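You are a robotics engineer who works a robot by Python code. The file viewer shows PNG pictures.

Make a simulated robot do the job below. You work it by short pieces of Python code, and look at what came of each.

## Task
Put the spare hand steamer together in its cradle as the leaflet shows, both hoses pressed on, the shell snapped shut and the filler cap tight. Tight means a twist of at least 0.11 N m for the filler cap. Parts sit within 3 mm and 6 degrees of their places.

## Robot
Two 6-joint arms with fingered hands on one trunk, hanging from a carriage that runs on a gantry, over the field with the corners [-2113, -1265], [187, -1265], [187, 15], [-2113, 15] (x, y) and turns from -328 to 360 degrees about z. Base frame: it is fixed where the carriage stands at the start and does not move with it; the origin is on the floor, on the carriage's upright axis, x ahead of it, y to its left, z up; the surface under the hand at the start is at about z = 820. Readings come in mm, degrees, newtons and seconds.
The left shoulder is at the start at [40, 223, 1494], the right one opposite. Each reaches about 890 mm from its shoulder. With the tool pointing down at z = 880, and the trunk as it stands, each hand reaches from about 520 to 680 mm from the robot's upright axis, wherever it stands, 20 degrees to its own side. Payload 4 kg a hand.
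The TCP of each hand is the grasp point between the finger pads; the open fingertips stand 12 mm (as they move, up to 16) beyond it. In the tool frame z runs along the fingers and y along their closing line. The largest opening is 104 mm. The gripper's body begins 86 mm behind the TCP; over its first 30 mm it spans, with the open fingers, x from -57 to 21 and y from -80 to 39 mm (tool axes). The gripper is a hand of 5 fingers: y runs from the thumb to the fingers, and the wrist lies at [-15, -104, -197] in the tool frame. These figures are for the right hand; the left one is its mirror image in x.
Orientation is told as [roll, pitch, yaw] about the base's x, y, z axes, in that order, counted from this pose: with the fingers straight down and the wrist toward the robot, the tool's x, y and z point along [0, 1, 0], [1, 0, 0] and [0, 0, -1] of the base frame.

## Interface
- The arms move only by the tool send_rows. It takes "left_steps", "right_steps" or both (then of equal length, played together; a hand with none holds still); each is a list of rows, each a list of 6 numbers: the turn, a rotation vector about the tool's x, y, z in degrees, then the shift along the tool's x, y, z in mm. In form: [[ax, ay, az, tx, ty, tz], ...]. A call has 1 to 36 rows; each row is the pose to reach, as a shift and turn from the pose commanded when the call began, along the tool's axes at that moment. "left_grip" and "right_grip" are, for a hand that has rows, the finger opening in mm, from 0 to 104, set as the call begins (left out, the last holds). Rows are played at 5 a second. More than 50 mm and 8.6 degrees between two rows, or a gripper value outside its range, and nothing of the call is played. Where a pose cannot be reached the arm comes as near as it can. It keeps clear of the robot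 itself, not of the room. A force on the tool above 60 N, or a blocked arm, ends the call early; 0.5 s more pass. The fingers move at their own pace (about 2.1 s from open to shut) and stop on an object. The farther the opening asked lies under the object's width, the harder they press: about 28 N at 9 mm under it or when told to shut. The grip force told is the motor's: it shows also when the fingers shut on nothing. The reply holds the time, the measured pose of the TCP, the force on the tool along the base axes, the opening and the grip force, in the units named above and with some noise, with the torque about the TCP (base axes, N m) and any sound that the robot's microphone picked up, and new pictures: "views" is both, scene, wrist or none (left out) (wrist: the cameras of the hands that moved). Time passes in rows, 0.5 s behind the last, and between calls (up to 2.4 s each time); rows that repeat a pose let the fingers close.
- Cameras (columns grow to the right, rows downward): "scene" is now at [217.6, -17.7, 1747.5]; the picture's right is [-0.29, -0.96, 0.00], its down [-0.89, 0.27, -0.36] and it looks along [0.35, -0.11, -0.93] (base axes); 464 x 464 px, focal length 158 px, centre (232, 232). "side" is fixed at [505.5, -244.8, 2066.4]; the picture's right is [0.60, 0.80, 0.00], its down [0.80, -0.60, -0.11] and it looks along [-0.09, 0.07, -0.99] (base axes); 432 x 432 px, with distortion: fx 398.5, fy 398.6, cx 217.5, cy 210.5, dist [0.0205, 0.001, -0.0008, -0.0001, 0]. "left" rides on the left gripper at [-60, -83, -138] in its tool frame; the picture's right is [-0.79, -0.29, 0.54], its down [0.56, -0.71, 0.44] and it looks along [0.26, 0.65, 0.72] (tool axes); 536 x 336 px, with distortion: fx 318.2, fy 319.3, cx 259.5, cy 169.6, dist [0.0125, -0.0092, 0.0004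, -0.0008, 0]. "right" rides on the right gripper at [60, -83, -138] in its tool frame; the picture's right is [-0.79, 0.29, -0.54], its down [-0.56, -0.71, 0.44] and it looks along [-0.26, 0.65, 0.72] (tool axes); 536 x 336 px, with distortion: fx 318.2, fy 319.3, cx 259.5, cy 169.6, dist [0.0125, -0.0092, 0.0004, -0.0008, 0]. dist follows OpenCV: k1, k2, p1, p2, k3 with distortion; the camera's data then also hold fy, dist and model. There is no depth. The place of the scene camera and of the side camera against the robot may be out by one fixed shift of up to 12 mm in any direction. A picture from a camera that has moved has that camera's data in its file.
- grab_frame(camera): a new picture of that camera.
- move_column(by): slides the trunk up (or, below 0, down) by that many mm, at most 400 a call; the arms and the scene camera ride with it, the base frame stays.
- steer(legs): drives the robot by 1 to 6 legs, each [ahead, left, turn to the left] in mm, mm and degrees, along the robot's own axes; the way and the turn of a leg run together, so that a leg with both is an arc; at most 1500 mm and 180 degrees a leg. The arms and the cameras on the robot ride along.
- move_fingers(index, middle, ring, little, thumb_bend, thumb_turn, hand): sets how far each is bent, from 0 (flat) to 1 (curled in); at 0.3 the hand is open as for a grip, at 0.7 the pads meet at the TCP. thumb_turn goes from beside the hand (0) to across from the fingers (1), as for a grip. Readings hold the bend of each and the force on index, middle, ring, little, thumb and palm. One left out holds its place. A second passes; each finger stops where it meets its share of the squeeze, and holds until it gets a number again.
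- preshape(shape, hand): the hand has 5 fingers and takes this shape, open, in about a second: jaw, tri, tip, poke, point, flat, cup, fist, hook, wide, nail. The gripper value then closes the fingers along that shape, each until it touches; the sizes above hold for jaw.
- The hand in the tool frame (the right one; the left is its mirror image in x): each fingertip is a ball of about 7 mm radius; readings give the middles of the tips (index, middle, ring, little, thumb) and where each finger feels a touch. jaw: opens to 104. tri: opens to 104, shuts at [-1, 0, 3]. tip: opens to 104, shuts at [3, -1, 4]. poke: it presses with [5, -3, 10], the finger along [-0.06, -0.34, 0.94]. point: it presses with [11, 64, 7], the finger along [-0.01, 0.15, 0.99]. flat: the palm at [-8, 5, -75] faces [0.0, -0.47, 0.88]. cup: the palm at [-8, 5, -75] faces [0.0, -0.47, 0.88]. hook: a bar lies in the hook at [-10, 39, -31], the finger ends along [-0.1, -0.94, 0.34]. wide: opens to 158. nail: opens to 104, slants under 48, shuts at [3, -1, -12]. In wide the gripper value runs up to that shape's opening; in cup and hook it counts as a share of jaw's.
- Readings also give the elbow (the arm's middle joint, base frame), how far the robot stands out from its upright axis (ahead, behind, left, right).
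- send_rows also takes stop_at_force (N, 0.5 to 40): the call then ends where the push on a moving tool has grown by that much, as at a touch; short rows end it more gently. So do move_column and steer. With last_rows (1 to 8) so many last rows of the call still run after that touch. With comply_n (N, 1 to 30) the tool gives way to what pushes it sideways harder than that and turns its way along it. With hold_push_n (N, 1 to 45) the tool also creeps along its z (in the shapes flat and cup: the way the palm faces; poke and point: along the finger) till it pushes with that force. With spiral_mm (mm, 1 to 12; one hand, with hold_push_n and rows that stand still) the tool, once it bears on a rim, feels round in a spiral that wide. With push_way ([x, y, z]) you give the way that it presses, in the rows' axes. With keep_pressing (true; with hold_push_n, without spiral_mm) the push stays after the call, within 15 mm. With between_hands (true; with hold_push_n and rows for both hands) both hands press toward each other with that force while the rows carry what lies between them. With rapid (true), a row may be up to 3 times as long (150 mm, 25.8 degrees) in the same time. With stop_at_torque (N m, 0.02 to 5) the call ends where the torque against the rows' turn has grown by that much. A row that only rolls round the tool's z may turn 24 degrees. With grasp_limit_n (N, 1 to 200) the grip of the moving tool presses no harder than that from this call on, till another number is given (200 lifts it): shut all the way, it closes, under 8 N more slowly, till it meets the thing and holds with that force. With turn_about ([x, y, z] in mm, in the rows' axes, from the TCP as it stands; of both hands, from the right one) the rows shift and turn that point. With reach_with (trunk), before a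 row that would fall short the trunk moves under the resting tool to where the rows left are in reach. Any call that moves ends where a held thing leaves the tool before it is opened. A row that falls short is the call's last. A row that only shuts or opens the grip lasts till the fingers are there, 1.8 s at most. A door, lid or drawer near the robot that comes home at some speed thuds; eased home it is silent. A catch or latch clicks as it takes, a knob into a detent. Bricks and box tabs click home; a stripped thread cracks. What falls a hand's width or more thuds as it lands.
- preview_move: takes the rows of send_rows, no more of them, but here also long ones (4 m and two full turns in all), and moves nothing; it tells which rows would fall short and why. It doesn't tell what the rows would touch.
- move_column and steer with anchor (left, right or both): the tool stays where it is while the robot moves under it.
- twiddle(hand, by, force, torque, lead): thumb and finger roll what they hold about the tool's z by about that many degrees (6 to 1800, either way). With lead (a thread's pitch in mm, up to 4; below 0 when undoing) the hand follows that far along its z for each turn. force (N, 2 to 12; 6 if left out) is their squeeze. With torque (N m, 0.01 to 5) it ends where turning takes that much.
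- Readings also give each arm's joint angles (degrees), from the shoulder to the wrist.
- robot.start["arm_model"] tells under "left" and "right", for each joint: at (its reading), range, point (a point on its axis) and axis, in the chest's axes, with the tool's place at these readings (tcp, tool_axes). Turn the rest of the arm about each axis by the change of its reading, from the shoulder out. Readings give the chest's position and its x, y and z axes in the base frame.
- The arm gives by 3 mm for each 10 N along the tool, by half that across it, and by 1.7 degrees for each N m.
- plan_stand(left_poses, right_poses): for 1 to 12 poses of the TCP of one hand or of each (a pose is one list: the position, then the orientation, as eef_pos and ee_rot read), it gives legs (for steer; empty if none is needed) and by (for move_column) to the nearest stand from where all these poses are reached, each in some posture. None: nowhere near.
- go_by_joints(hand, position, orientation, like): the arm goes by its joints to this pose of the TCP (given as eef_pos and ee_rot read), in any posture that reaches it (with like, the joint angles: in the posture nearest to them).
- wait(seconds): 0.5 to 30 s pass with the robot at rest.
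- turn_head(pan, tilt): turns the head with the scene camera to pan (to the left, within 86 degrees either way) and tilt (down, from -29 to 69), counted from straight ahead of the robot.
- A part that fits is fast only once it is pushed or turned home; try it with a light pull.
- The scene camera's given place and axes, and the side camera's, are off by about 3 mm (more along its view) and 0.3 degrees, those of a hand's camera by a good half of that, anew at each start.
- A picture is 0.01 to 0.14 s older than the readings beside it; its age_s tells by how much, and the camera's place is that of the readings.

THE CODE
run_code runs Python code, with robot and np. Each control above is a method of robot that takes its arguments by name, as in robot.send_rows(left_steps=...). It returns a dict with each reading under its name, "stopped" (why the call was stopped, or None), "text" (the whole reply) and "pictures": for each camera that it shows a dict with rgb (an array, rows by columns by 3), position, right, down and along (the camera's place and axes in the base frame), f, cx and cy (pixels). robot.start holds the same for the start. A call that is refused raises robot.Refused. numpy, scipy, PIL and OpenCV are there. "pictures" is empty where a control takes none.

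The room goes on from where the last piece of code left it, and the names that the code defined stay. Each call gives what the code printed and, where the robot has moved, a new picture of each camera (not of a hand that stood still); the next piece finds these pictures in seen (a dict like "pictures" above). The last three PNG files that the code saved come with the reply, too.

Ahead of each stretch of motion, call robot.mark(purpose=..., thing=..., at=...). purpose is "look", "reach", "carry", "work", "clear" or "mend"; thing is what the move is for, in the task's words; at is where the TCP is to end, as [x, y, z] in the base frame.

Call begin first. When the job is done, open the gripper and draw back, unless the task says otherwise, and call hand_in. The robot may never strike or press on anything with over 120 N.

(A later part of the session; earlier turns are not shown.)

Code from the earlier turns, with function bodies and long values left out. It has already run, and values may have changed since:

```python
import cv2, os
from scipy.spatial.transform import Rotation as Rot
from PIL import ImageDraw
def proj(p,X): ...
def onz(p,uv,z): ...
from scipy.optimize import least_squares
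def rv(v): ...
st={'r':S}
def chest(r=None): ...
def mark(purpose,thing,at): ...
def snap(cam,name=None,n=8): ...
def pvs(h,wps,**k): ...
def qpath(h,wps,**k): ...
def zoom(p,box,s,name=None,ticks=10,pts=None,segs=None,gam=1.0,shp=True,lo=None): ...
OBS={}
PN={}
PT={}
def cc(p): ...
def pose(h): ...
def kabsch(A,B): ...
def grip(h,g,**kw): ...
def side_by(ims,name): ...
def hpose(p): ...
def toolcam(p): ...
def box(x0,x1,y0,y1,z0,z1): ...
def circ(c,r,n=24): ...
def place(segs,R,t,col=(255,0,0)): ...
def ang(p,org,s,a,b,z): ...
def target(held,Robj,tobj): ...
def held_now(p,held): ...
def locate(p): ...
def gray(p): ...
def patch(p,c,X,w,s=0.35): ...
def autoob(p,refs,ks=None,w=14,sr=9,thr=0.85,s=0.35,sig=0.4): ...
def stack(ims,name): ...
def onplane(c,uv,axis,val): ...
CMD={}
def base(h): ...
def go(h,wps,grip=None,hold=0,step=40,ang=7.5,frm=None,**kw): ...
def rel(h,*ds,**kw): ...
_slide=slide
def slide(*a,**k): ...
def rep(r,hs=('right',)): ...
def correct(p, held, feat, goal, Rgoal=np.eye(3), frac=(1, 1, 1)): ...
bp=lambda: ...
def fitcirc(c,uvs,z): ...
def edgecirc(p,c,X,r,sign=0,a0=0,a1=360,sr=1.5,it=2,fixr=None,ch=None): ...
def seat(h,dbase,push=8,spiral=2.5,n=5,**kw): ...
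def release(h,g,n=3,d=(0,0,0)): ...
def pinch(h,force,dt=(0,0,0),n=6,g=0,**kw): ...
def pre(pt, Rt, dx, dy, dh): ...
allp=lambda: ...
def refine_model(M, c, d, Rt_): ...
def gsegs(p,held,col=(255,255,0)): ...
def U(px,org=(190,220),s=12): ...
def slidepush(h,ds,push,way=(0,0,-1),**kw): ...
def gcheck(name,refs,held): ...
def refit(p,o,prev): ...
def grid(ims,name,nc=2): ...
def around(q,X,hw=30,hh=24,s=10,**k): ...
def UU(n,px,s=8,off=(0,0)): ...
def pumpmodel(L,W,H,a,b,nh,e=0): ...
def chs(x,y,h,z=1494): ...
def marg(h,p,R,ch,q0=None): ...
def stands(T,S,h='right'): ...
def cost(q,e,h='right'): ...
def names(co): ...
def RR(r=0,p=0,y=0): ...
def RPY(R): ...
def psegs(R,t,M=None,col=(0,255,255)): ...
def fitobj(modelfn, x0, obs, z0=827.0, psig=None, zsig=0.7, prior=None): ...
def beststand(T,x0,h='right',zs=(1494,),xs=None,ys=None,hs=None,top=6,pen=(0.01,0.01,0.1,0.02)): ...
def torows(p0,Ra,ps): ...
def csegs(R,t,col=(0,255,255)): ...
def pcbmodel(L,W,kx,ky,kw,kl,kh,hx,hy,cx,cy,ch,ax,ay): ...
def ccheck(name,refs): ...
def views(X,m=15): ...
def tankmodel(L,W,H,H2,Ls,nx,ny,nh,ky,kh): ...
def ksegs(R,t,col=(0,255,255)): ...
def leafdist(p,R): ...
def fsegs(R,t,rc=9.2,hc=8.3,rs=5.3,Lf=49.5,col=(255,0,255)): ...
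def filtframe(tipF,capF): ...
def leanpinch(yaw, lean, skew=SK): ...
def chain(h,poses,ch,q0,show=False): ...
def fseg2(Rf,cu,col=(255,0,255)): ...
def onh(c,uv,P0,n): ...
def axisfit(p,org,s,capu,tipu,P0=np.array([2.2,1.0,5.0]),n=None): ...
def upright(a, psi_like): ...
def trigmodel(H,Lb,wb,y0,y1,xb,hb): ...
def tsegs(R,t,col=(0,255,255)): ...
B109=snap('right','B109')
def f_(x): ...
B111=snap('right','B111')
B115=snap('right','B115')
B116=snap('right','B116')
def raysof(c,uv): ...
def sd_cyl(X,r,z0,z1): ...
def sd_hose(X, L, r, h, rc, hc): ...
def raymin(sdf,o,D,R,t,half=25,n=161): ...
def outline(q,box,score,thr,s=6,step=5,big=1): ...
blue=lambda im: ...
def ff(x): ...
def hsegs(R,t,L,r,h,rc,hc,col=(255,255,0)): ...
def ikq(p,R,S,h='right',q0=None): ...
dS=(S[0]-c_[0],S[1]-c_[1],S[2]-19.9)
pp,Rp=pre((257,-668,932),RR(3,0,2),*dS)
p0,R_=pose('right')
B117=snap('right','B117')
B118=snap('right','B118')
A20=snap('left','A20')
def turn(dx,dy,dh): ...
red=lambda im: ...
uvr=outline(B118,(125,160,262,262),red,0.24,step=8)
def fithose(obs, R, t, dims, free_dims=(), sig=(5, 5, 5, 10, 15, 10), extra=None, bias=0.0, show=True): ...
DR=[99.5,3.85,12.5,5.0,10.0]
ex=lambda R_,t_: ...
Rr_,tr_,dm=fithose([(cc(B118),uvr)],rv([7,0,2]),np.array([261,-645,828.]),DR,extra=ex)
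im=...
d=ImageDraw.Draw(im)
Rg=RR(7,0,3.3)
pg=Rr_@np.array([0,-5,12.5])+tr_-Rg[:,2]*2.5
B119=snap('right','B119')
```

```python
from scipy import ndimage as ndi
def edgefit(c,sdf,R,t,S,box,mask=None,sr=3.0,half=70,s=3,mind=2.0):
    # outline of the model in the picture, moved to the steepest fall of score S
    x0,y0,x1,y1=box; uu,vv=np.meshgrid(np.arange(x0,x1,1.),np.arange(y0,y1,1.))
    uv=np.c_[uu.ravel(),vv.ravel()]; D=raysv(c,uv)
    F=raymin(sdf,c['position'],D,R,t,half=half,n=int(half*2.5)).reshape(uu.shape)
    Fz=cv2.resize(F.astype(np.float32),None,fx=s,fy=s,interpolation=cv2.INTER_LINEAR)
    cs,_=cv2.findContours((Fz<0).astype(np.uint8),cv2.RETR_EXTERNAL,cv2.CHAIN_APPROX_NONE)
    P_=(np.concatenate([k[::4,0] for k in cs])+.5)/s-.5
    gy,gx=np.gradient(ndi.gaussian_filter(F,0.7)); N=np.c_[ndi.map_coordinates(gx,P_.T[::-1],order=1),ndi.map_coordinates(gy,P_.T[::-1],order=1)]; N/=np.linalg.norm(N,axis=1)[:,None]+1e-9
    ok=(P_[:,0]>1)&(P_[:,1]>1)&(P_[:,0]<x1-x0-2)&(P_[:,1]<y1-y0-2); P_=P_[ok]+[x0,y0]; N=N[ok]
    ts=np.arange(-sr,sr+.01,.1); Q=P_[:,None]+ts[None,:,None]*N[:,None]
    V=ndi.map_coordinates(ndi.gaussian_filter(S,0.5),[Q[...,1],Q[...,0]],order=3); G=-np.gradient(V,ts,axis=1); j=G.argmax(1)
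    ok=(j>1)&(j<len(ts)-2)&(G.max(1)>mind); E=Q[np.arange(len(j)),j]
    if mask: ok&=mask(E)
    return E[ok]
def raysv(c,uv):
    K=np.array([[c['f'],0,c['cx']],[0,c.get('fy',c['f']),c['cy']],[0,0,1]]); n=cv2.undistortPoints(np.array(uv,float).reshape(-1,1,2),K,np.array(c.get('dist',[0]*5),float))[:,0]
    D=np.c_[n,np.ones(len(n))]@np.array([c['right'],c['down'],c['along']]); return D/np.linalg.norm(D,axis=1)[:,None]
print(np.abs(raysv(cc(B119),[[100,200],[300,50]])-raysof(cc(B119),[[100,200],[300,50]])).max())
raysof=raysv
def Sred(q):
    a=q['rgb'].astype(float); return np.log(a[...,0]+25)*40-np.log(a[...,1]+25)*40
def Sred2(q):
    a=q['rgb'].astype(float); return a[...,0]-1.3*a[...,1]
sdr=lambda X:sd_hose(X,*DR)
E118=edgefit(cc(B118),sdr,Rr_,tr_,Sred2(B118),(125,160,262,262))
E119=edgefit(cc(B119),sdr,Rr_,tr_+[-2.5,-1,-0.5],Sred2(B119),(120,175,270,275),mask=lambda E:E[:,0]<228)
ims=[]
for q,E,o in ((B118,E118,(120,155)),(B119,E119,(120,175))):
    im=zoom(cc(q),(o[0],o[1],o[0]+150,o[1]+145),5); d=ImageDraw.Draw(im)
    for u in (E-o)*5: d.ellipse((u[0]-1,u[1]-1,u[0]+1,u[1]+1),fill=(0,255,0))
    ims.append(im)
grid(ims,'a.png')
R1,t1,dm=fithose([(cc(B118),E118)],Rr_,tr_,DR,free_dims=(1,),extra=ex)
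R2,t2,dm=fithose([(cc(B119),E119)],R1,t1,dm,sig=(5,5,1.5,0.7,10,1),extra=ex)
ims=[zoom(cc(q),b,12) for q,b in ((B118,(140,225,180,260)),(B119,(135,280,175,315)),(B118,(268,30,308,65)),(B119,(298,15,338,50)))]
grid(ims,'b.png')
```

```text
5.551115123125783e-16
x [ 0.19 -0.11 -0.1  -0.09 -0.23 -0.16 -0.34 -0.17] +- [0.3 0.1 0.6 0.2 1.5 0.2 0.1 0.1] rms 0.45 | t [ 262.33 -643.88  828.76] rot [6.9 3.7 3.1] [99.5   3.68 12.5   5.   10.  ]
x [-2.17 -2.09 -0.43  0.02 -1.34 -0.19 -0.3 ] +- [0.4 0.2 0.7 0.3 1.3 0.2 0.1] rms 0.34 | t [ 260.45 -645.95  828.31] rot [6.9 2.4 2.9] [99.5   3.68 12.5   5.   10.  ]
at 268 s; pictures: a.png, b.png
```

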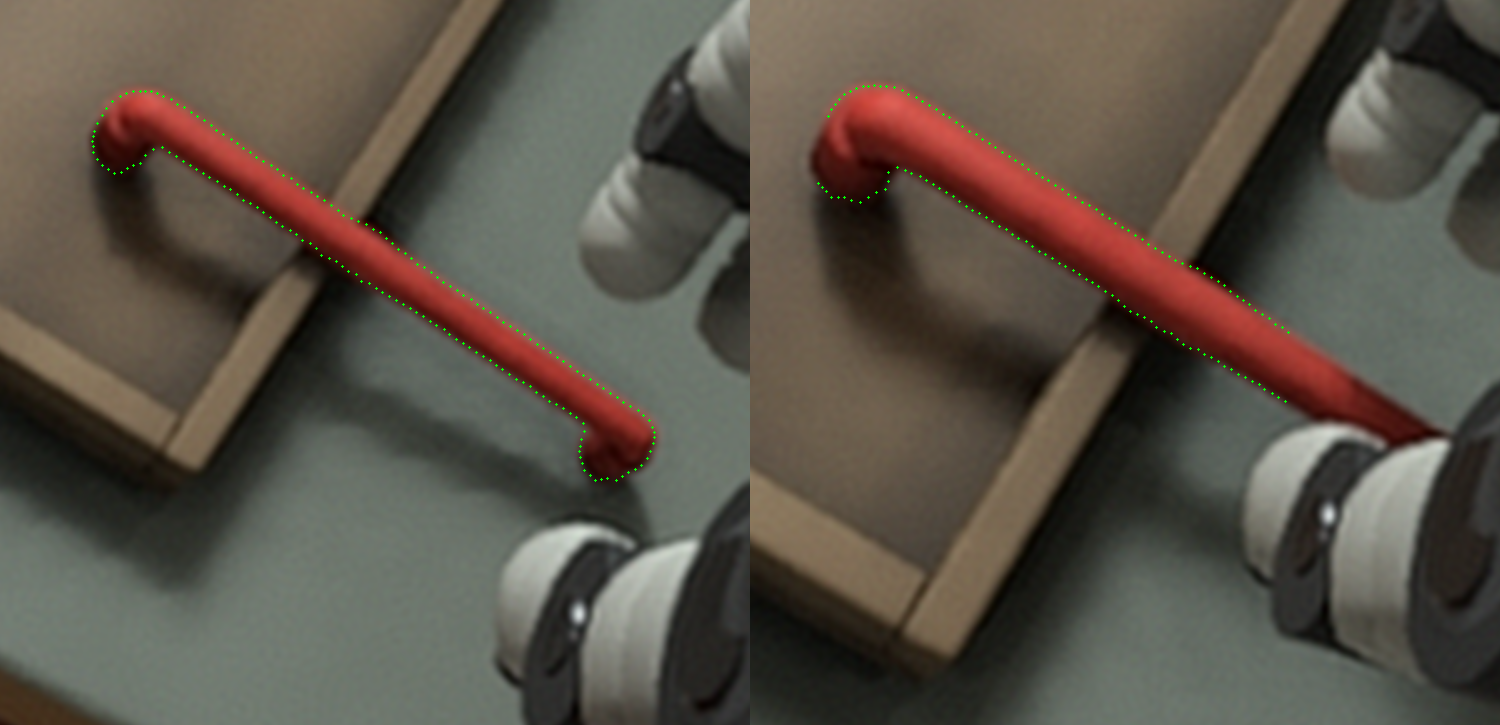

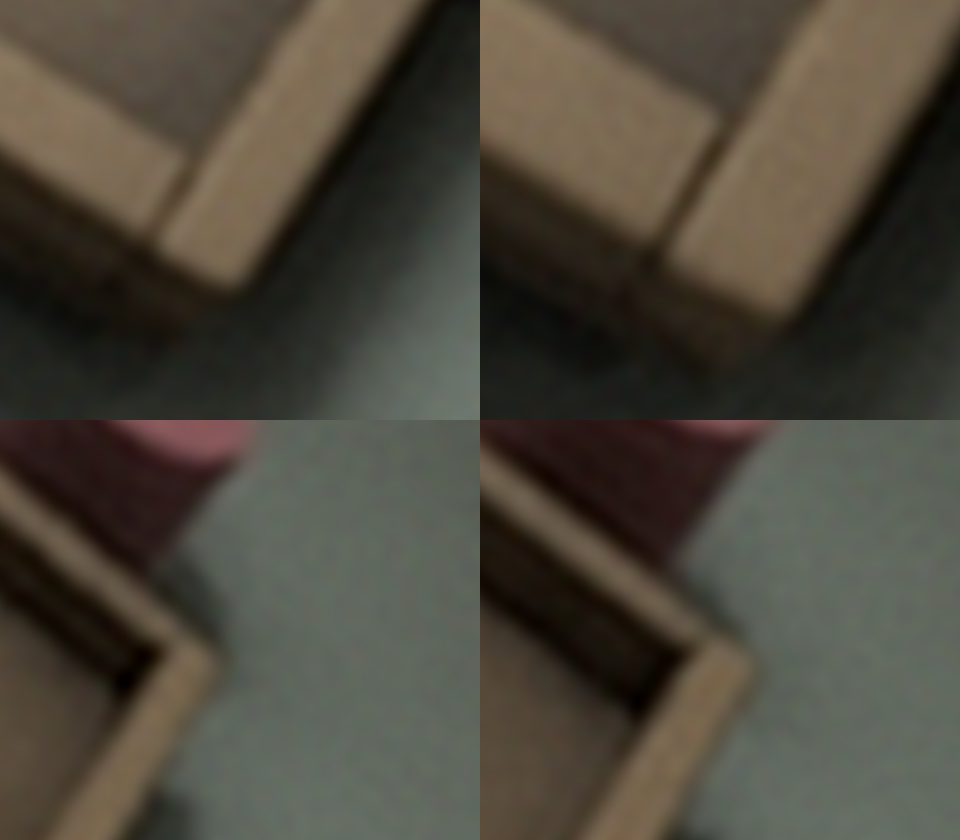

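```python
ties=[((140,225),(238,297),(135,280),(310,325)),((140,225),(190,155),(135,280),(247,118)),((268,30),(165,232),(298,15),(205,237))]
c8=cc(B118); c9=cc(B119)
X=[onz(c8,np.array(a)+np.array(b)/12,838.3) for a,b,_,_ in ties]; print(np.round(X,1))
U9=[np.array(a)+np.array(b)/12 for _,_,a,b in ties]
D9=raysv(c9,E119); DR[1]=3.7
def f_(x):
    c=dict(c9); c['position']=c9['position']+x[:3]
    return np.r_[((proj(c,np.array(X))-U9)/0.3).ravel(),0.4*(raymin(sdr,c['position'],D9,R1,t1,half=70,n=400)+0.15)/0.3,x/3]
s=least_squares(f_,np.zeros(3)+.01); print(s.x,s.fun[:6].round(1))
t9,R9=hpose(B119); t9=t9+s.x; print('hand in B118 frame',t9)
Rg=RR(7,0,3.0); pg=R1@np.array([0,-5.5,12.5])+t1-Rg[:,2]*2.5; print(pg,pg-t9)
dG=pg-t9
```

```text
[[ 219.7 -632.3  838.3]
 [ 225.8 -625.3  838.3]
 [ 552.6 -633.4  838.3]]
[1.64 2.23 1.54] [ 0.4  1.5 -0.9 -2.7  0.4 -0.7]
hand in B118 frame [ 263.28 -651.92  864.26]
[ 263.49 -651.1   842.96] [  0.22   0.82 -21.29]
at 268 s; pictures: none, as the robot has not moved
```

```python
r=rel('right',(0.2,1.3,-21,0,0,-0.2),step=12,hold=1)
B120=snap('right','B120')
t0_,R0_=hpose(B120); print(t0_)
E120=edgefit(cc(B120),sdr,R1,t1+(t0_-(t9+[0.2,1.3,-21])),Sred2(B120),(125,165,280,275),mask=lambda E:E[:,0]<262,sr=4)
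R2,t2,dm=fithose([(cc(B120),E120)],R1,t1+(t0_-(t9+[0.2,1.3,-21])),DR,sig=(3,3,1.0,0.5,5,1),bias=-0.3)
print('axis in tool',R0_.T@(R2@np.array([0,-5.5,12.5])+t2-t0_))
im=zoom(cc(B120),(120,150,320,310),5,segs=hsegs(R2,t2,*DR)); d=ImageDraw.Draw(im)
for u in (E120-(120,150))*5: d.ellipse((u[0]-1,u[1]-1,u[0]+1,u[1]+1),fill=(0,255,0))
im.save('a.png')
```

```text
right t 268.4 p [260.7, -653.4, 841.9] rot [7.1, 0.1, 3.2] F [-1.1, 0.7, -0.4] T [0.0, -0.01, 0.0] open 26.5 gf 0.0 ff [0.0, 0.0, 0.0, 0.1, 0.1, 0.0]
[ 261.69 -653.71  842.75]
x [ 0.48  1.12  0.17  0.12 -1.8  -0.17 -0.34] +- [0.6 0.2 1.  0.2 1.2 0.2 0.1] rms 0.35 | t [ 261.42 -645.81  828.41] rot [7.  1.9 2.9] [99.5  3.7 12.5  5.  10. ]
axis in tool [0.59 0.54 2.7 ]
at 268 s; pictures: scene, right, side, a.png
```

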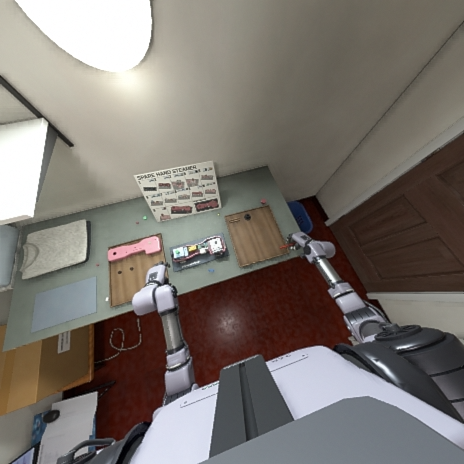

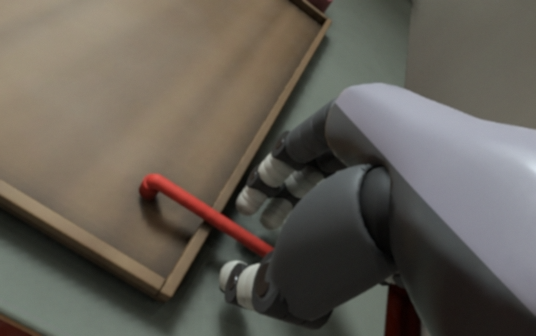

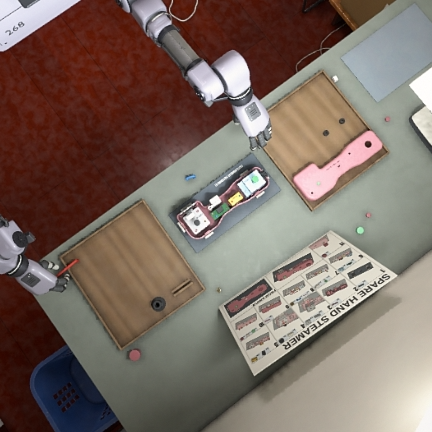

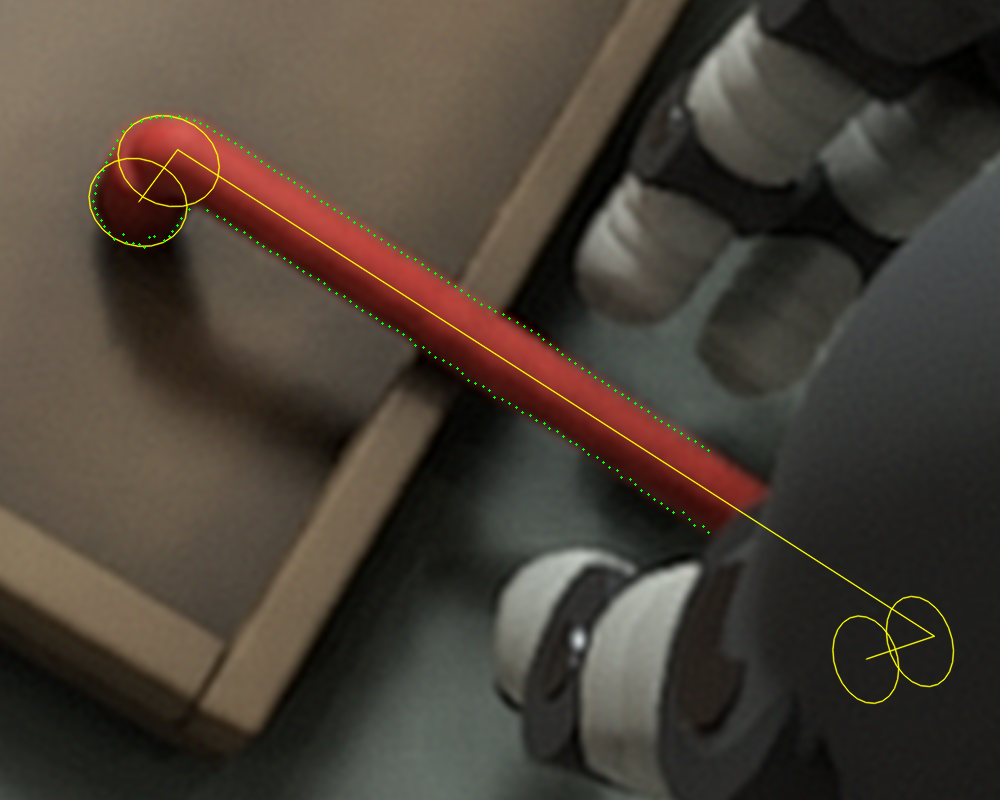

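```python
r=pinch('right',15,dt=(0,0.3,0.3),n=6)
B121=snap('right','B121')
tc=toolcam(B121)
hR=(R0_.T@R2,R0_.T@(t2-t0_))
def heldhose(q,held,dims,S,box,mask,sig=(1.5,1.5,1.0,2,2,3),name=None,sr=4,mid=None):
    tc=toolcam(q); sdf=lambda X:sd_hose(X,*dims)
    R_,t_=held
    for it in range(2):
        E=edgefit(tc,sdf,R_,t_,S,box,mask=mask,sr=sr if it==0 else 2,half=dims[0]/2+25)
        R_,t_,_=fithose([(tc,E)],*held,dims,sig=sig,bias=-0.3,show=it==1,extra=mid)
    im=zoom(tc,box,6,segs=hsegs(R_,t_,*dims)); d=ImageDraw.Draw(im)
    for u in (E-box[:2])*6: d.ellipse((u[0]-1,u[1]-1,u[0]+1,u[1]+1),fill=(0,255,0))
    if name: im.save(name)
    print('rel. turn (tool)',Rot.from_matrix(R_@RR(0,0,0)).as_rotvec(degrees=True).round(1),'axis mid',(R_@np.array([0,0,dims[2]])+t_).round(1))
    return R_,t_
hR1=heldhose(B121,hR,DR,Sred2(B121),(125,160,300,300),lambda E:E[:,0]<228,sig=(2,2,1.0,10,2,3),name='a.png')
```

```text
right t 270.6 p [262.7, -653.6, 841.7] rot [7.1, 0.1, 3.2] F [-0.3, 0.6, 0.8] T [0.01, 0.02, -0.01] open 1.6 gf 14.8 ff [8.5, 5.5, 0.0, 0.2, 14.3, 0.0]
  tips [[5.7, 4.9, 4.9], [-9.3, 6.5, 2.8], [-26.4, -7.3, -63.4], [-42.5, -9.3, -68.0], [-1.0, -10.5, 2.1]]
x [-0.18 -1.2   0.27 -8.97 -5.28 -0.86 -0.93] +- [0.5 0.7 1.  9.5 2.3 1.2 0.6] rms 1.15 | t [ 4.71  0.96 15.34] rot [174.5   7.2  89.4] [99.5  3.7 12.5  5.  10. ]
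rel. turn (tool) [-7.2 -5.5 -0.3] axis mid [ 5.9 -0.6  3. ]
at 271 s; pictures: scene, right, side, a.png
```

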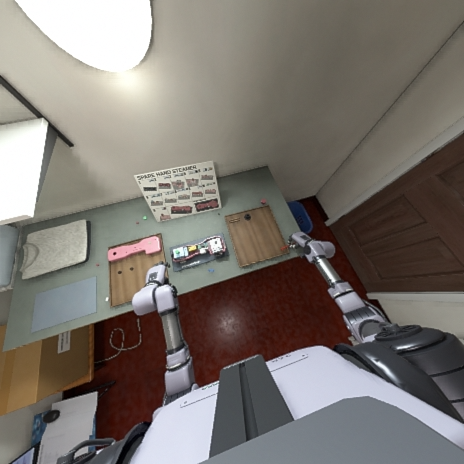

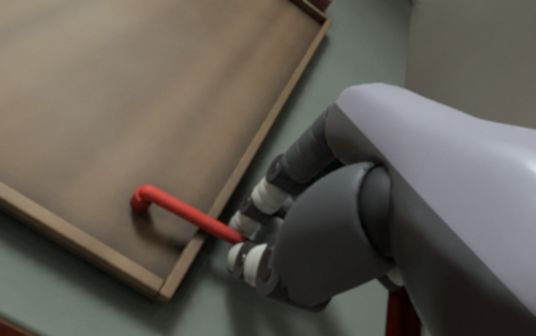

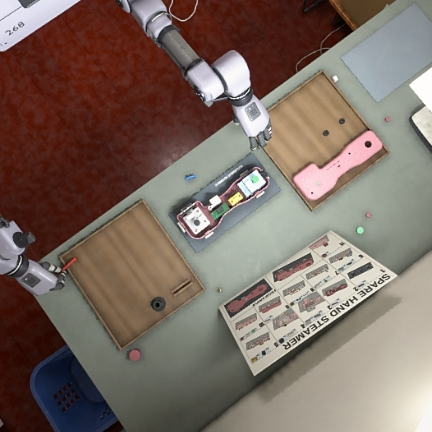

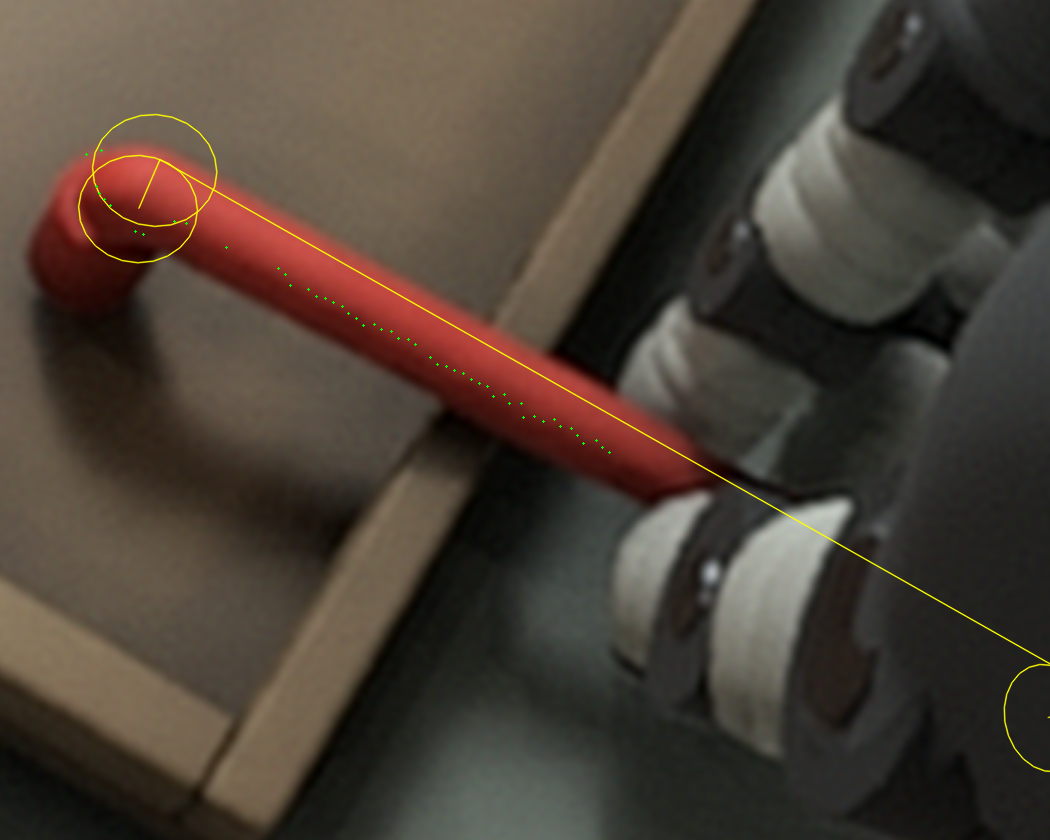

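```python
mark('carry','red hose',(402,-166,899))
r=rel('right',(0,0,12),(0,0,45,-3,0,0),step=20,hold=1); print(r['right_fingertips'])
B122=snap('right','B122')
zoom(toolcam(B122),(115,160,290,300),6,'a.png')
```

```text
right t 271.7 p [263.7, -651.4, 888.4] rot [4.0, 0.2, 3.2] F [0.2, 0.9, -1.2] T [-0.02, 0.02, -0.03] open 1.6 gf 15.3 ff [9.3, 5.3, 0.1, 0.0, 14.5, 0.0]
[[6.2, 4.3, 3.6], [-9.3, 6.5, 2.8], [-27.0, -4.4, -66.6], [-42.9, -7.0, -71.3], [-1.0, -10.5, 2.1]]
at 272 s; pictures: scene, right, side, a.png
```

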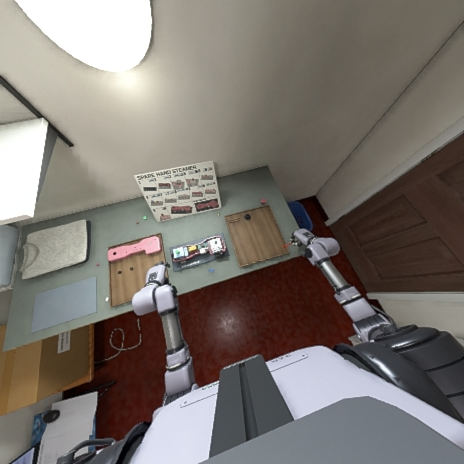

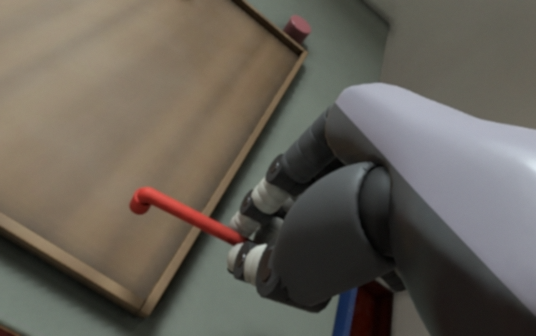

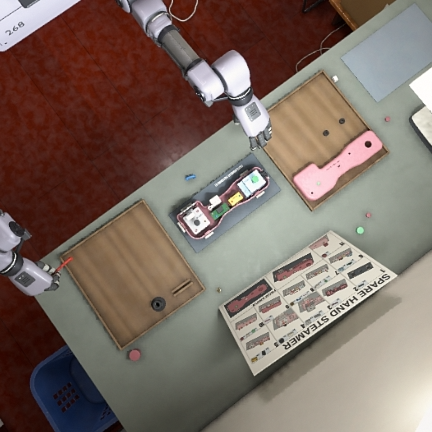

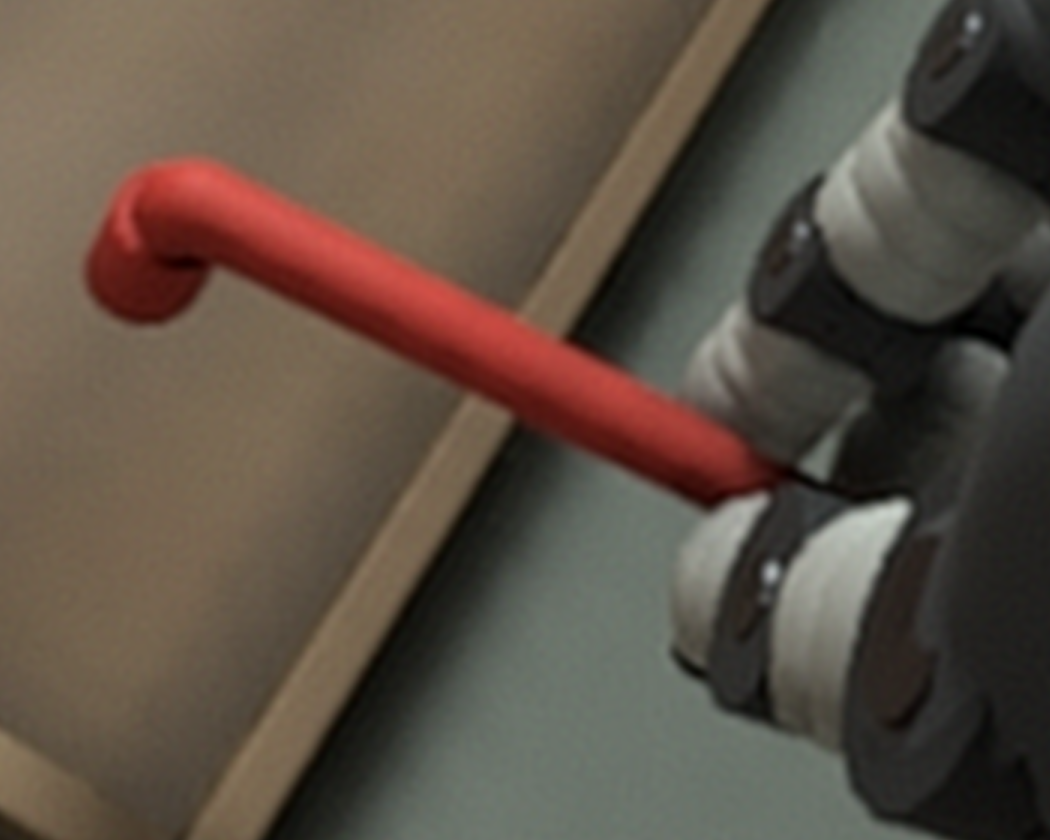

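```python
def about(held,w,d,h=12.5,c=None):
    R_,t_=held; c=R_@np.array([0,0,h])+t_ if c is None else np.array(c,float); A=rv(w); return A@R_,A@(t_-c)+c+np.array(d,float)
g0=about(hR,[0,0,-5.5],[0,-3,0],c=(0,0.5,2.7))
hR1=heldhose(B121,g0,DR,Sred2(B121),(120,160,300,300),lambda E:E[:,0]<228,sig=(0.7,2,0.7,10,0.5,5),name='a.png',sr=5)
hR1=heldhose(B121,hR1,DR,Sred2(B121),(120,160,300,300),lambda E:E[:,0]<228,sig=(0.7,2,0.7,10,0.5,5),name='a.png',sr=3)
hR2=heldhose(B122,hR1,DR,Sred2(B122),(120,160,300,300),lambda E:E[:,0]<228,sig=(0.3,0.5,0.5,10,1.5,1.5),name='b.png',sr=3)
```

```text
x [ 0.12  0.13 -0.06  4.85 -0.05  0.73 -0.32] +- [0.1 0.4 0.7 1.4 0.2 0.2 0.1] rms 0.34 | t [ 6.1  -4.3  15.09] rot [-179.9   -6.6   85.7] [99.5  3.7 12.5  5.  10. ]
rel. turn (tool) [ 6.6 -0.2 -4.3] axis mid [ 6.2 -2.9  2.7]
x [ 0.01 -0.01 -0.05 -0.1   0.02 -0.02 -0.32] +- [0.1 0.4 0.7 1.3 0.2 0.2 0.1] rms 0.33 | t [ 6.11 -4.29 15.04] rot [-179.9   -6.5   85.7] [99.5  3.7 12.5  5.  10. ]
rel. turn (tool) [ 6.5 -0.2 -4.3] axis mid [ 6.2 -2.9  2.6]
x [-0.18 -0.24  0.1   0.09 -0.74 -0.68 -0.38] +- [0.1 0.3 0.5 1.2 0.2 0.2 0.1] rms 0.25 | t [ 5.76 -4.55 15.14] rot [179.4  -6.6  85.1] [99.5  3.7 12.5  5.  10. ]
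rel. turn (tool) [ 6.6 -0.9 -4.9] axis mid [ 6.  -3.1  2.7]
at 272 s; pictures: a.png, b.png
```

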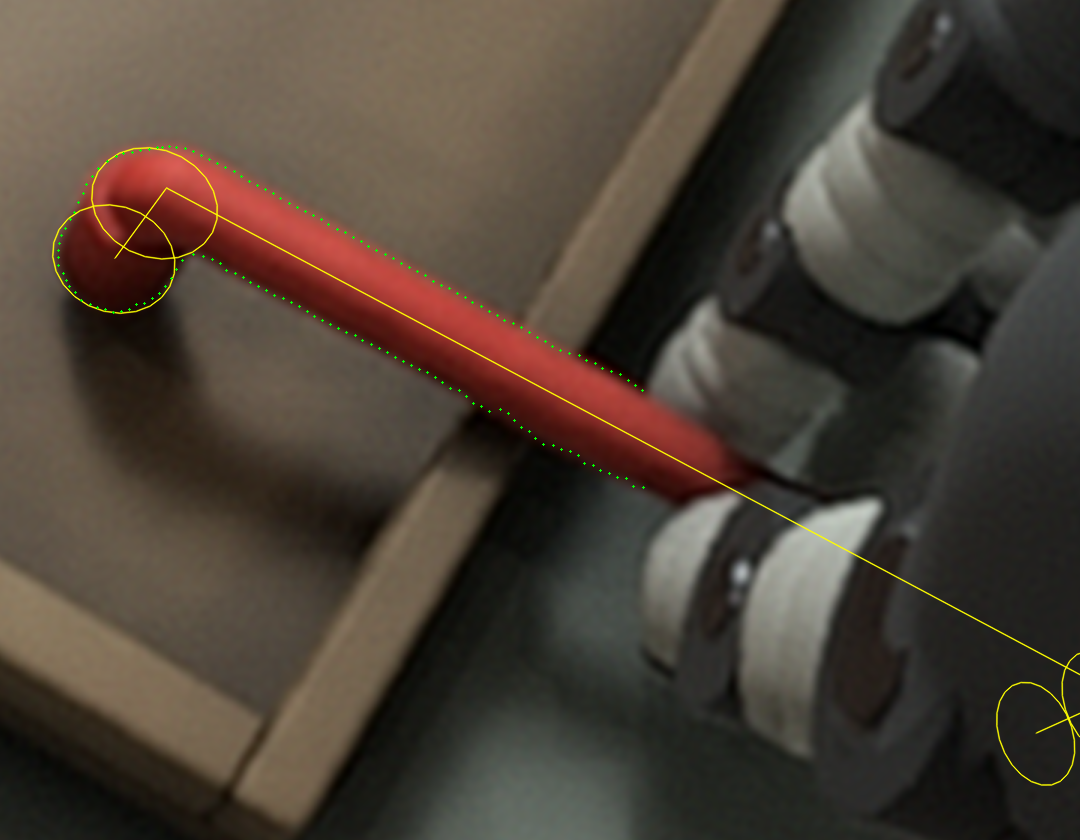

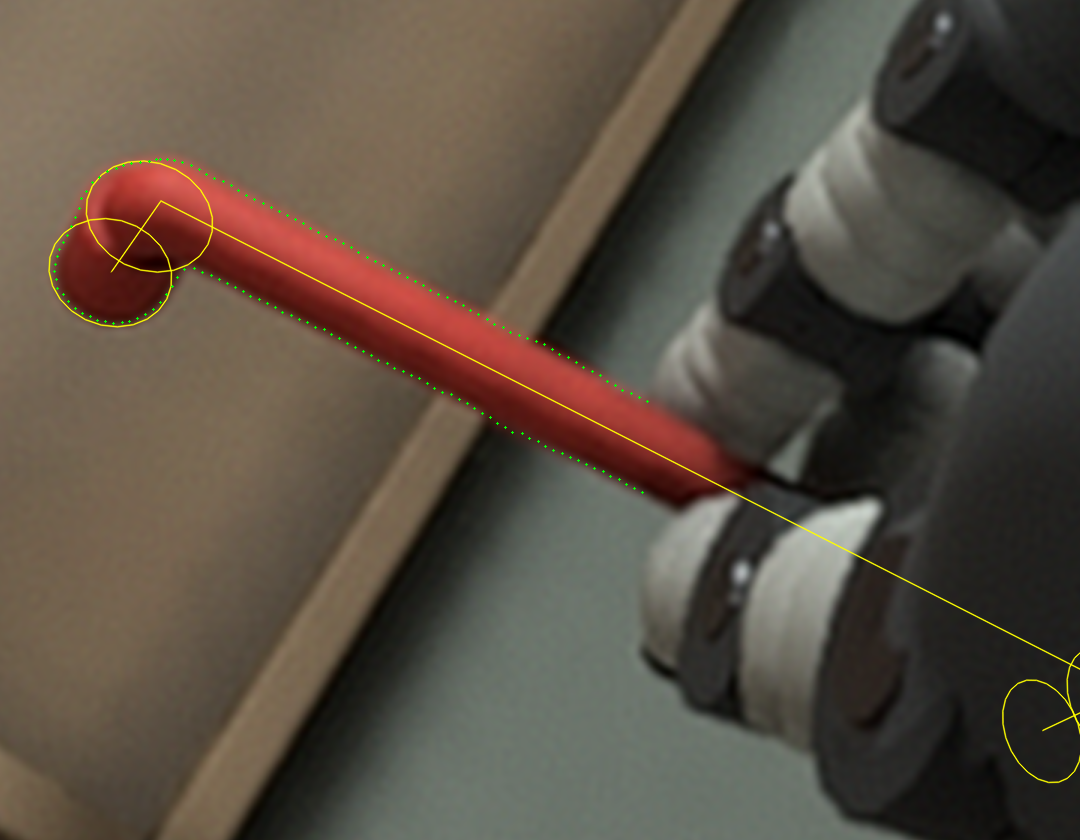

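```python
hR2=about(hR2,[-0.8,0,0],[0,0,0])
def tcpfor(held,X,Rgoal=np.eye(3),feat=(0,0,0)):
    R_=Rgoal@held[0].T; return np.array(X,float)-R_@(held[1]+held[0]@np.array(feat,float)),R_
pt_,Rt2=tcpfor(hR2,(401.9,-161.6,912)); print(pt_,RPY(Rt2))
for S in [(-60,7,30),(-30,7,30),(-30,7,35),(0,7,35)]:
    print(S,*ikq(pt_,Rt2,S),*ikq(pt_-[0,0,30],Rt2,S),'| blue',*ikq((259,-165,834),RR(0,0,-20),S),*ikq((402,-72,925),RR(0,0,-5),S),'| spring',*ikq((593,-303,830),RR(0,0,0),S))
S=(-40,7,32); c_=chest()[0]; hd=st['r']['robot x, y, heading'][2]; dS=(S[0]-c_[0],S[1]-c_[1],S[2]-hd)
pp,Rp=pre(pt_,Rt2,*dS); print(dS,pp,RPY(Rp)); print(pvs('right',[(pp,Rp)])); qpath('right',[(pp,Rp)],step=40,ang=7.5)
```

```text
[ 404.2 -167.9  927.4] [ 1.21 -5.76 -5.  ]
(-60, 7, 30) [-30.  11. 105. -26. -44.  57.] 0.0 [-28.  10.  98. -29. -39.  60.] 0.0 | blue [-38.  -4.  91. -53. -38.  85.] 0.0 [-18.  -5. 102. -29. -54.  43.] 0.0 | spring [  6.  28.  48.  21. -23.  18.] 0.0
(-30, 7, 30) [-34.   8. 107. -29. -43.  58.] 0.0 [-32.   8. 100. -32. -38.  62.] 0.0 | blue [-41.  -6.  91. -58. -36.  90.] 0.0 [-23.  -8. 105. -32. -52.  43.] 0.0 | spring [ -2.  29.  56.  16. -24.  26.] 0.0
(-30, 7, 35) [-39.  12. 108. -32. -43.  70.] 0.0 [-37.  11. 101. -36. -38.  73.] 0.0 | blue [-44.  -5.  91. -59. -37.  97.] 0.0 [-26.  -4. 107. -32. -54.  50.] 0.0 | spring [ -9.  32.  58.  14. -21.  37.] 0.0
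(0, 7, 35) [-43.   9. 109. -36. -41.  71.] 0.0 [-40.   9. 102. -40. -37.  75.] 0.0 | blue [-47.  -7.  91. -65. -35. 102.] 0.0 [-30.  -8. 109. -35. -51.  50.] 0.0 | spring [-15.  32.  64.   7. -21.  45.] 0.0
(np.float64(62.599999999999994), np.float64(228.1), 32.3) [ 179.41 -606.3   927.4 ] [  1.21  -5.76 -37.3 ]
every row is in reach
   [ 249. -644.  895.] [-22.  27.  97.  24. -36.   9.] 0.0
   [ 235. -636.  902.] [-26.  25. 100.  11. -36.  22.] 0.0
   [ 221. -629.  908.] [-28.  22. 102.  -0. -36.  34.] 0.0
   [ 207. -621.  915.] [-31.  18. 104. -11. -38.  45.] 0.0
   [ 193. -614.  921.] [-33.  15. 105. -21. -40.  54.] 0.0
   [ 179. -606.  927.] [-34.  11. 107. -29. -43.  62.] 0.0
at 272 s; pictures: scene, side
```

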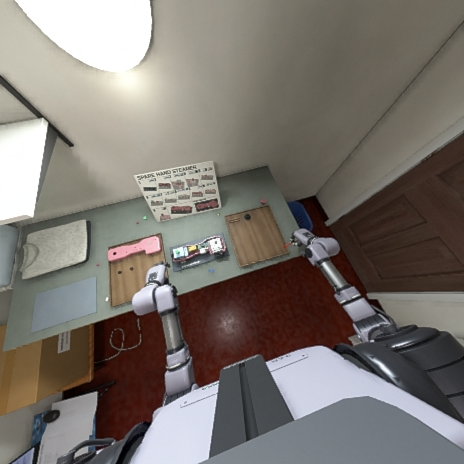

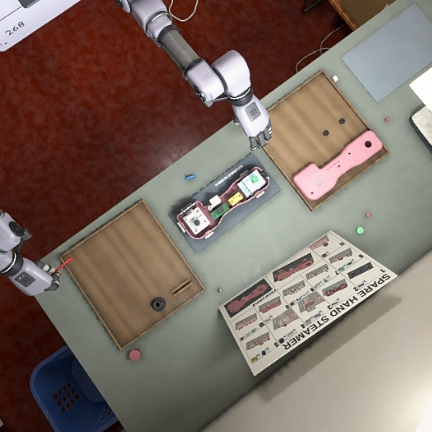

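```python
r=go('right',[(np.array([243,-625,930.]),Rp)],step=25,ang=7)
r=turn(*dS)
r=go('right',[(pt_+[0,0,-6],Rt2)],step=22,hold=1)
B123=snap('right','B123')
autoob(B123,[B116,B115,B109,B111],ks=['c_n1','c_n2','c_pa','k_nip','p_red'],thr=0.75)
hR3=heldhose(B123,hR2,DR,Sred2(B123),(120,160,300,300),lambda E:E[:,0]<228,sig=(0.3,0.5,0.5,1.5,1.5,1.5),name='b.png',sr=3)
Rn,tn=held_now(B123,hR2)
zoom(cc(B123),(0,40,330,320),3.5,'a.png',segs=hsegs(Rn,tn,*DR),pts={k:PT[k] for k in ['c_n1','c_n2','c_pa','k_nip','p_red','c_piv','b_nt']})
```

```text
right t 274.1 p [243.2, -620.5, 928.5] rot [1.0, -6.0, -37.3] F [0.4, -0.1, -0.5] T [-0.04, 0.02, 0.01] open 1.6 gf 15.3 ff [9.2, 5.2, 0.0, 0.0, 14.5, 0.0]
right t 276.3 p [466.0, -128.3, 929.1] rot [1.1, -6.1, -3.4] F [0.0, 0.0, -0.4] T [0.0, -0.02, 0.0] open 1.6 gf 15.2 ff [9.1, 5.2, 0.1, 0.0, 14.3, 0.0]
left t 276.3 p [131.2, 431.9, 955.4] rot [-0.3, -0.1, 33.6] F [-0.3, 0.1, -0.5] T [-0.03, 0.03, -0.04] open 70.0 gf 0.0 ff [0.0, 0.1, 0.0, 0.0, 0.0, 0.0]
[-45.9, 9.4, 33.7] [-44.1, 11.6, 1493.7]
right t 278.4 p [404.5, -169.7, 921.9] rot [1.2, -5.5, -4.9] F [0.0, 0.1, 0.4] T [0.01, -0.04, -0.03] open 1.1 gf 15.1 ff [9.1, 4.9, 0.0, 0.0, 14.0, 0.0]
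matched ['c_n1', 'c_pa', 'p_red']
located [-0.41  0.89 -0.89 -0.05 -0.05 -0.03] rms 1.93
x [ 0.13  0.02 -0.01  0.59 -0.04  0.1  -0.46] +- [0.1 0.2 0.4 1.1 0.2 0.2 0.1] rms 0.22 | t [ 5.88 -4.48 15.13] rot [179.3  -6.4  85.2] [99.5  3.7 12.5  5.  10. ]
rel. turn (tool) [ 6.4 -1.  -4.8] axis mid [ 6.2 -3.1  2.7]
at 278 s; pictures: scene, right, left, side, b.png, a.png
```

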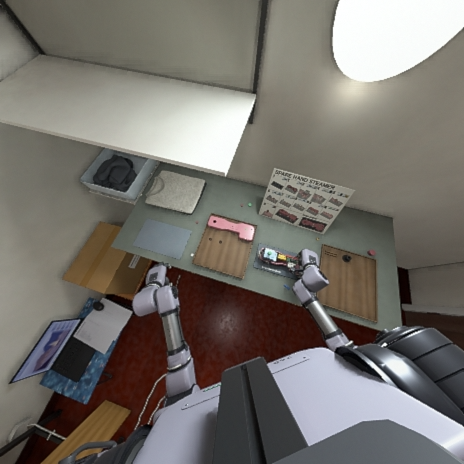

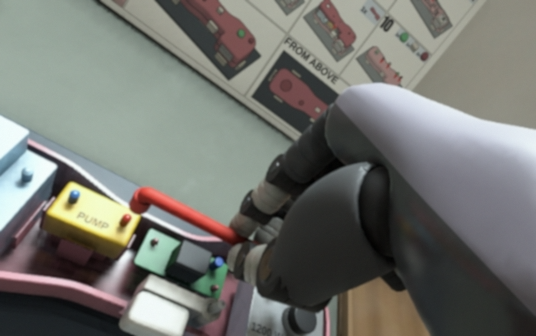

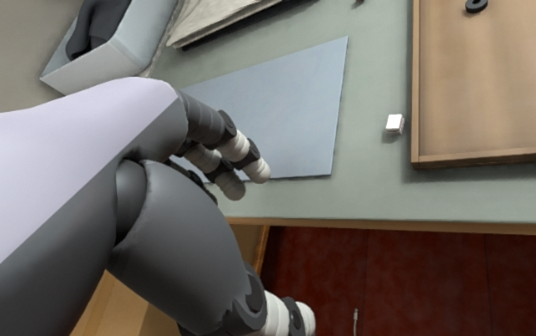

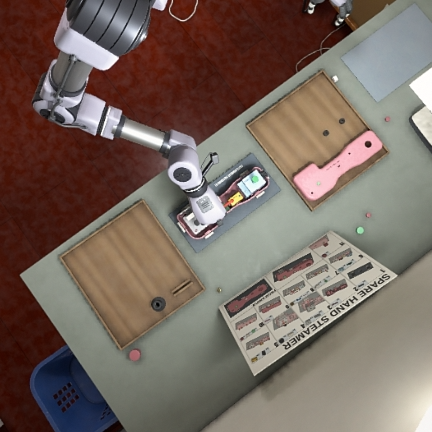

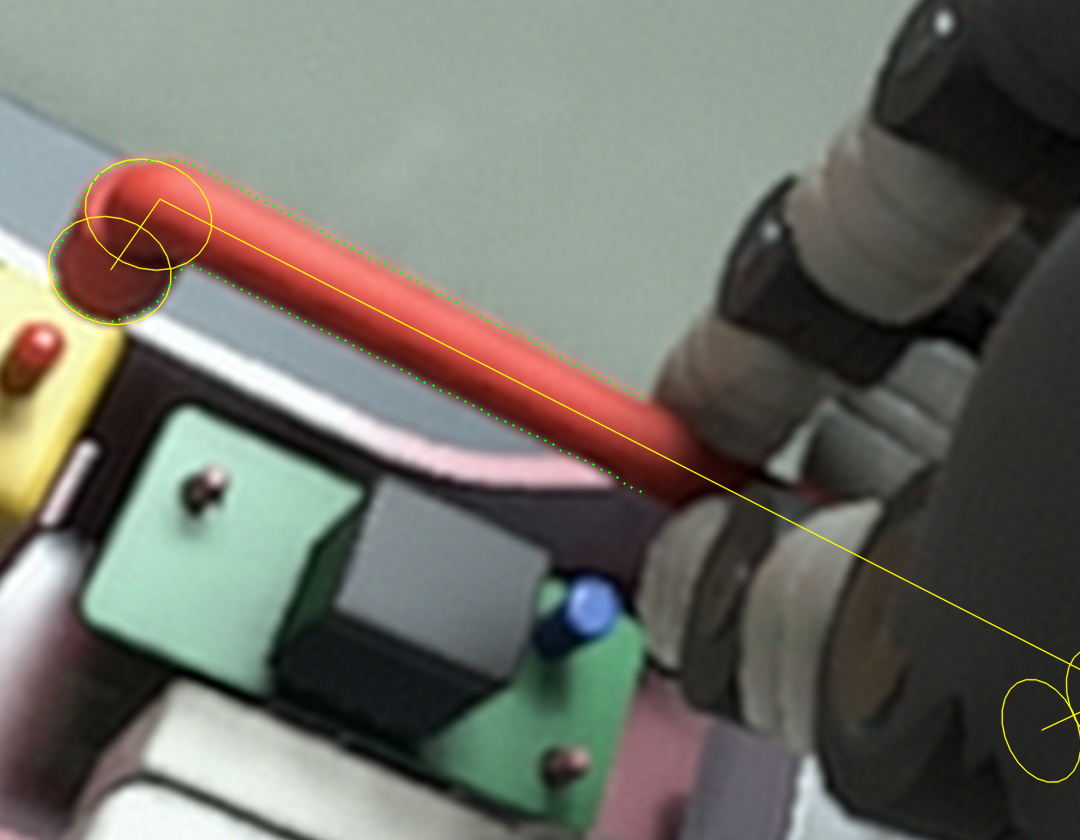

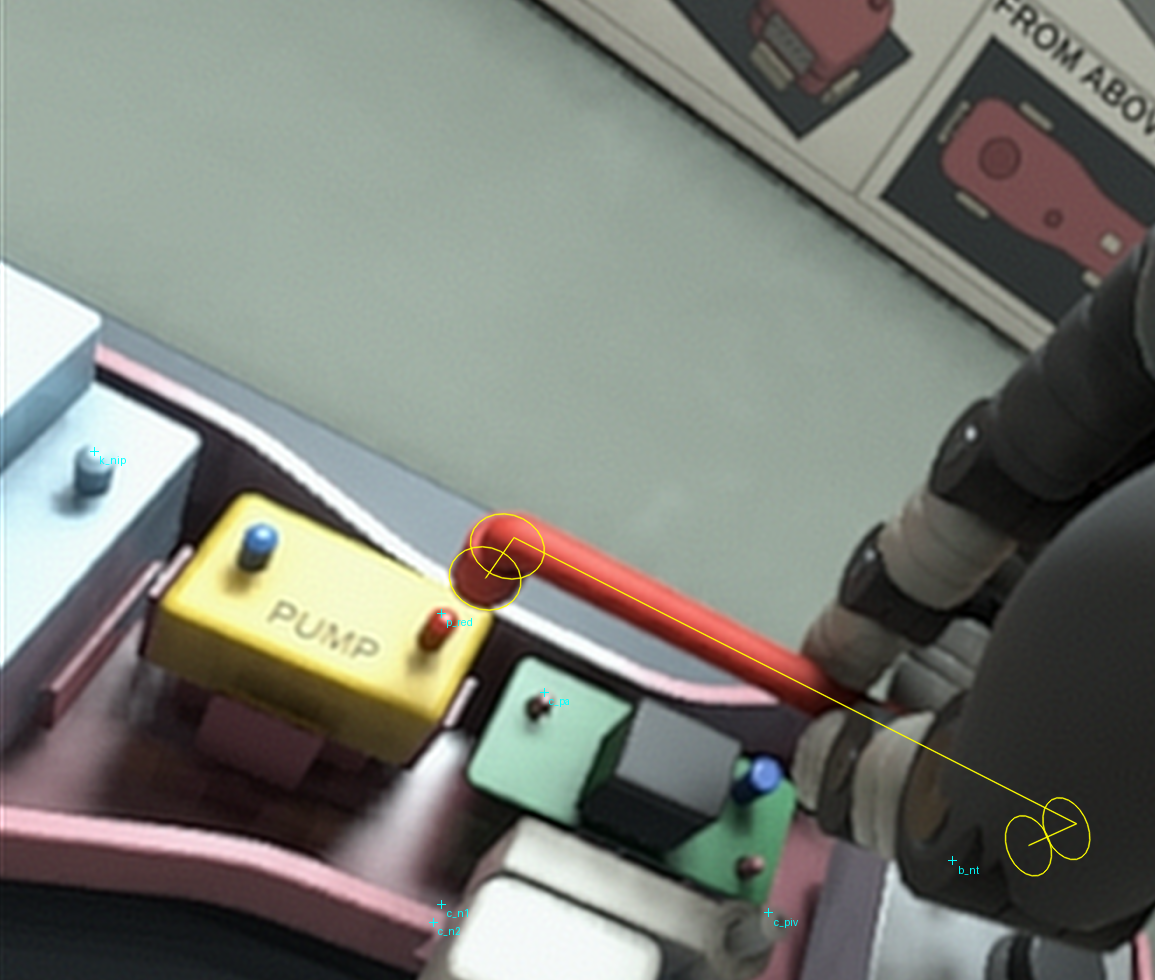

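```python
for k in list(OBS):
    if k[0]==B123['id']: del OBS[k]
PN.pop(B123['id'],None)
PT['p_blu']=np.array([402,-83.5,889.5])
ims=[];OO={}
sel=[('B123',['k_nip','p_blu','p_red','c_pa','c_pb','c_piv']),('B117',['b_nt','c_pa','c_pb','c_piv','c_pin1','c_pin2']),('A20',['k_nip','p_blu','p_red','c_pa','c_n1','cr2']),('B109',['k_nip','p_blu','p_red','c_pa','c_n1','c_n2'])]
for n,ks in sel:
    for k in ks:
        im,org=around(globals()[n],PT[k],10,10,13,pts={n+' '+k:PT[k]}); ims.append(im); OO[n,k]=org
grid(ims,'a.png',6)
for n,ks in sel: print(n,[((proj(cc(globals()[n]),PT[k])-OO[n,k])*13).round().astype(int).tolist() for k in ks])
```

```text
B123 [[134, 133], [127, 125], [133, 136], [130, 130], [126, 131], [135, 124]]
B117 [[136, 128], [130, 136], [128, 132], [134, 133], [133, 128], [133, 129]]
A20 [[135, 130], [124, 130], [132, 126], [134, 124], [134, 130], [126, 136]]
B109 [[126, 130], [129, 126], [129, 134], [130, 135], [131, 127], [131, 136]]
at 278 s; pictures: a.png
```

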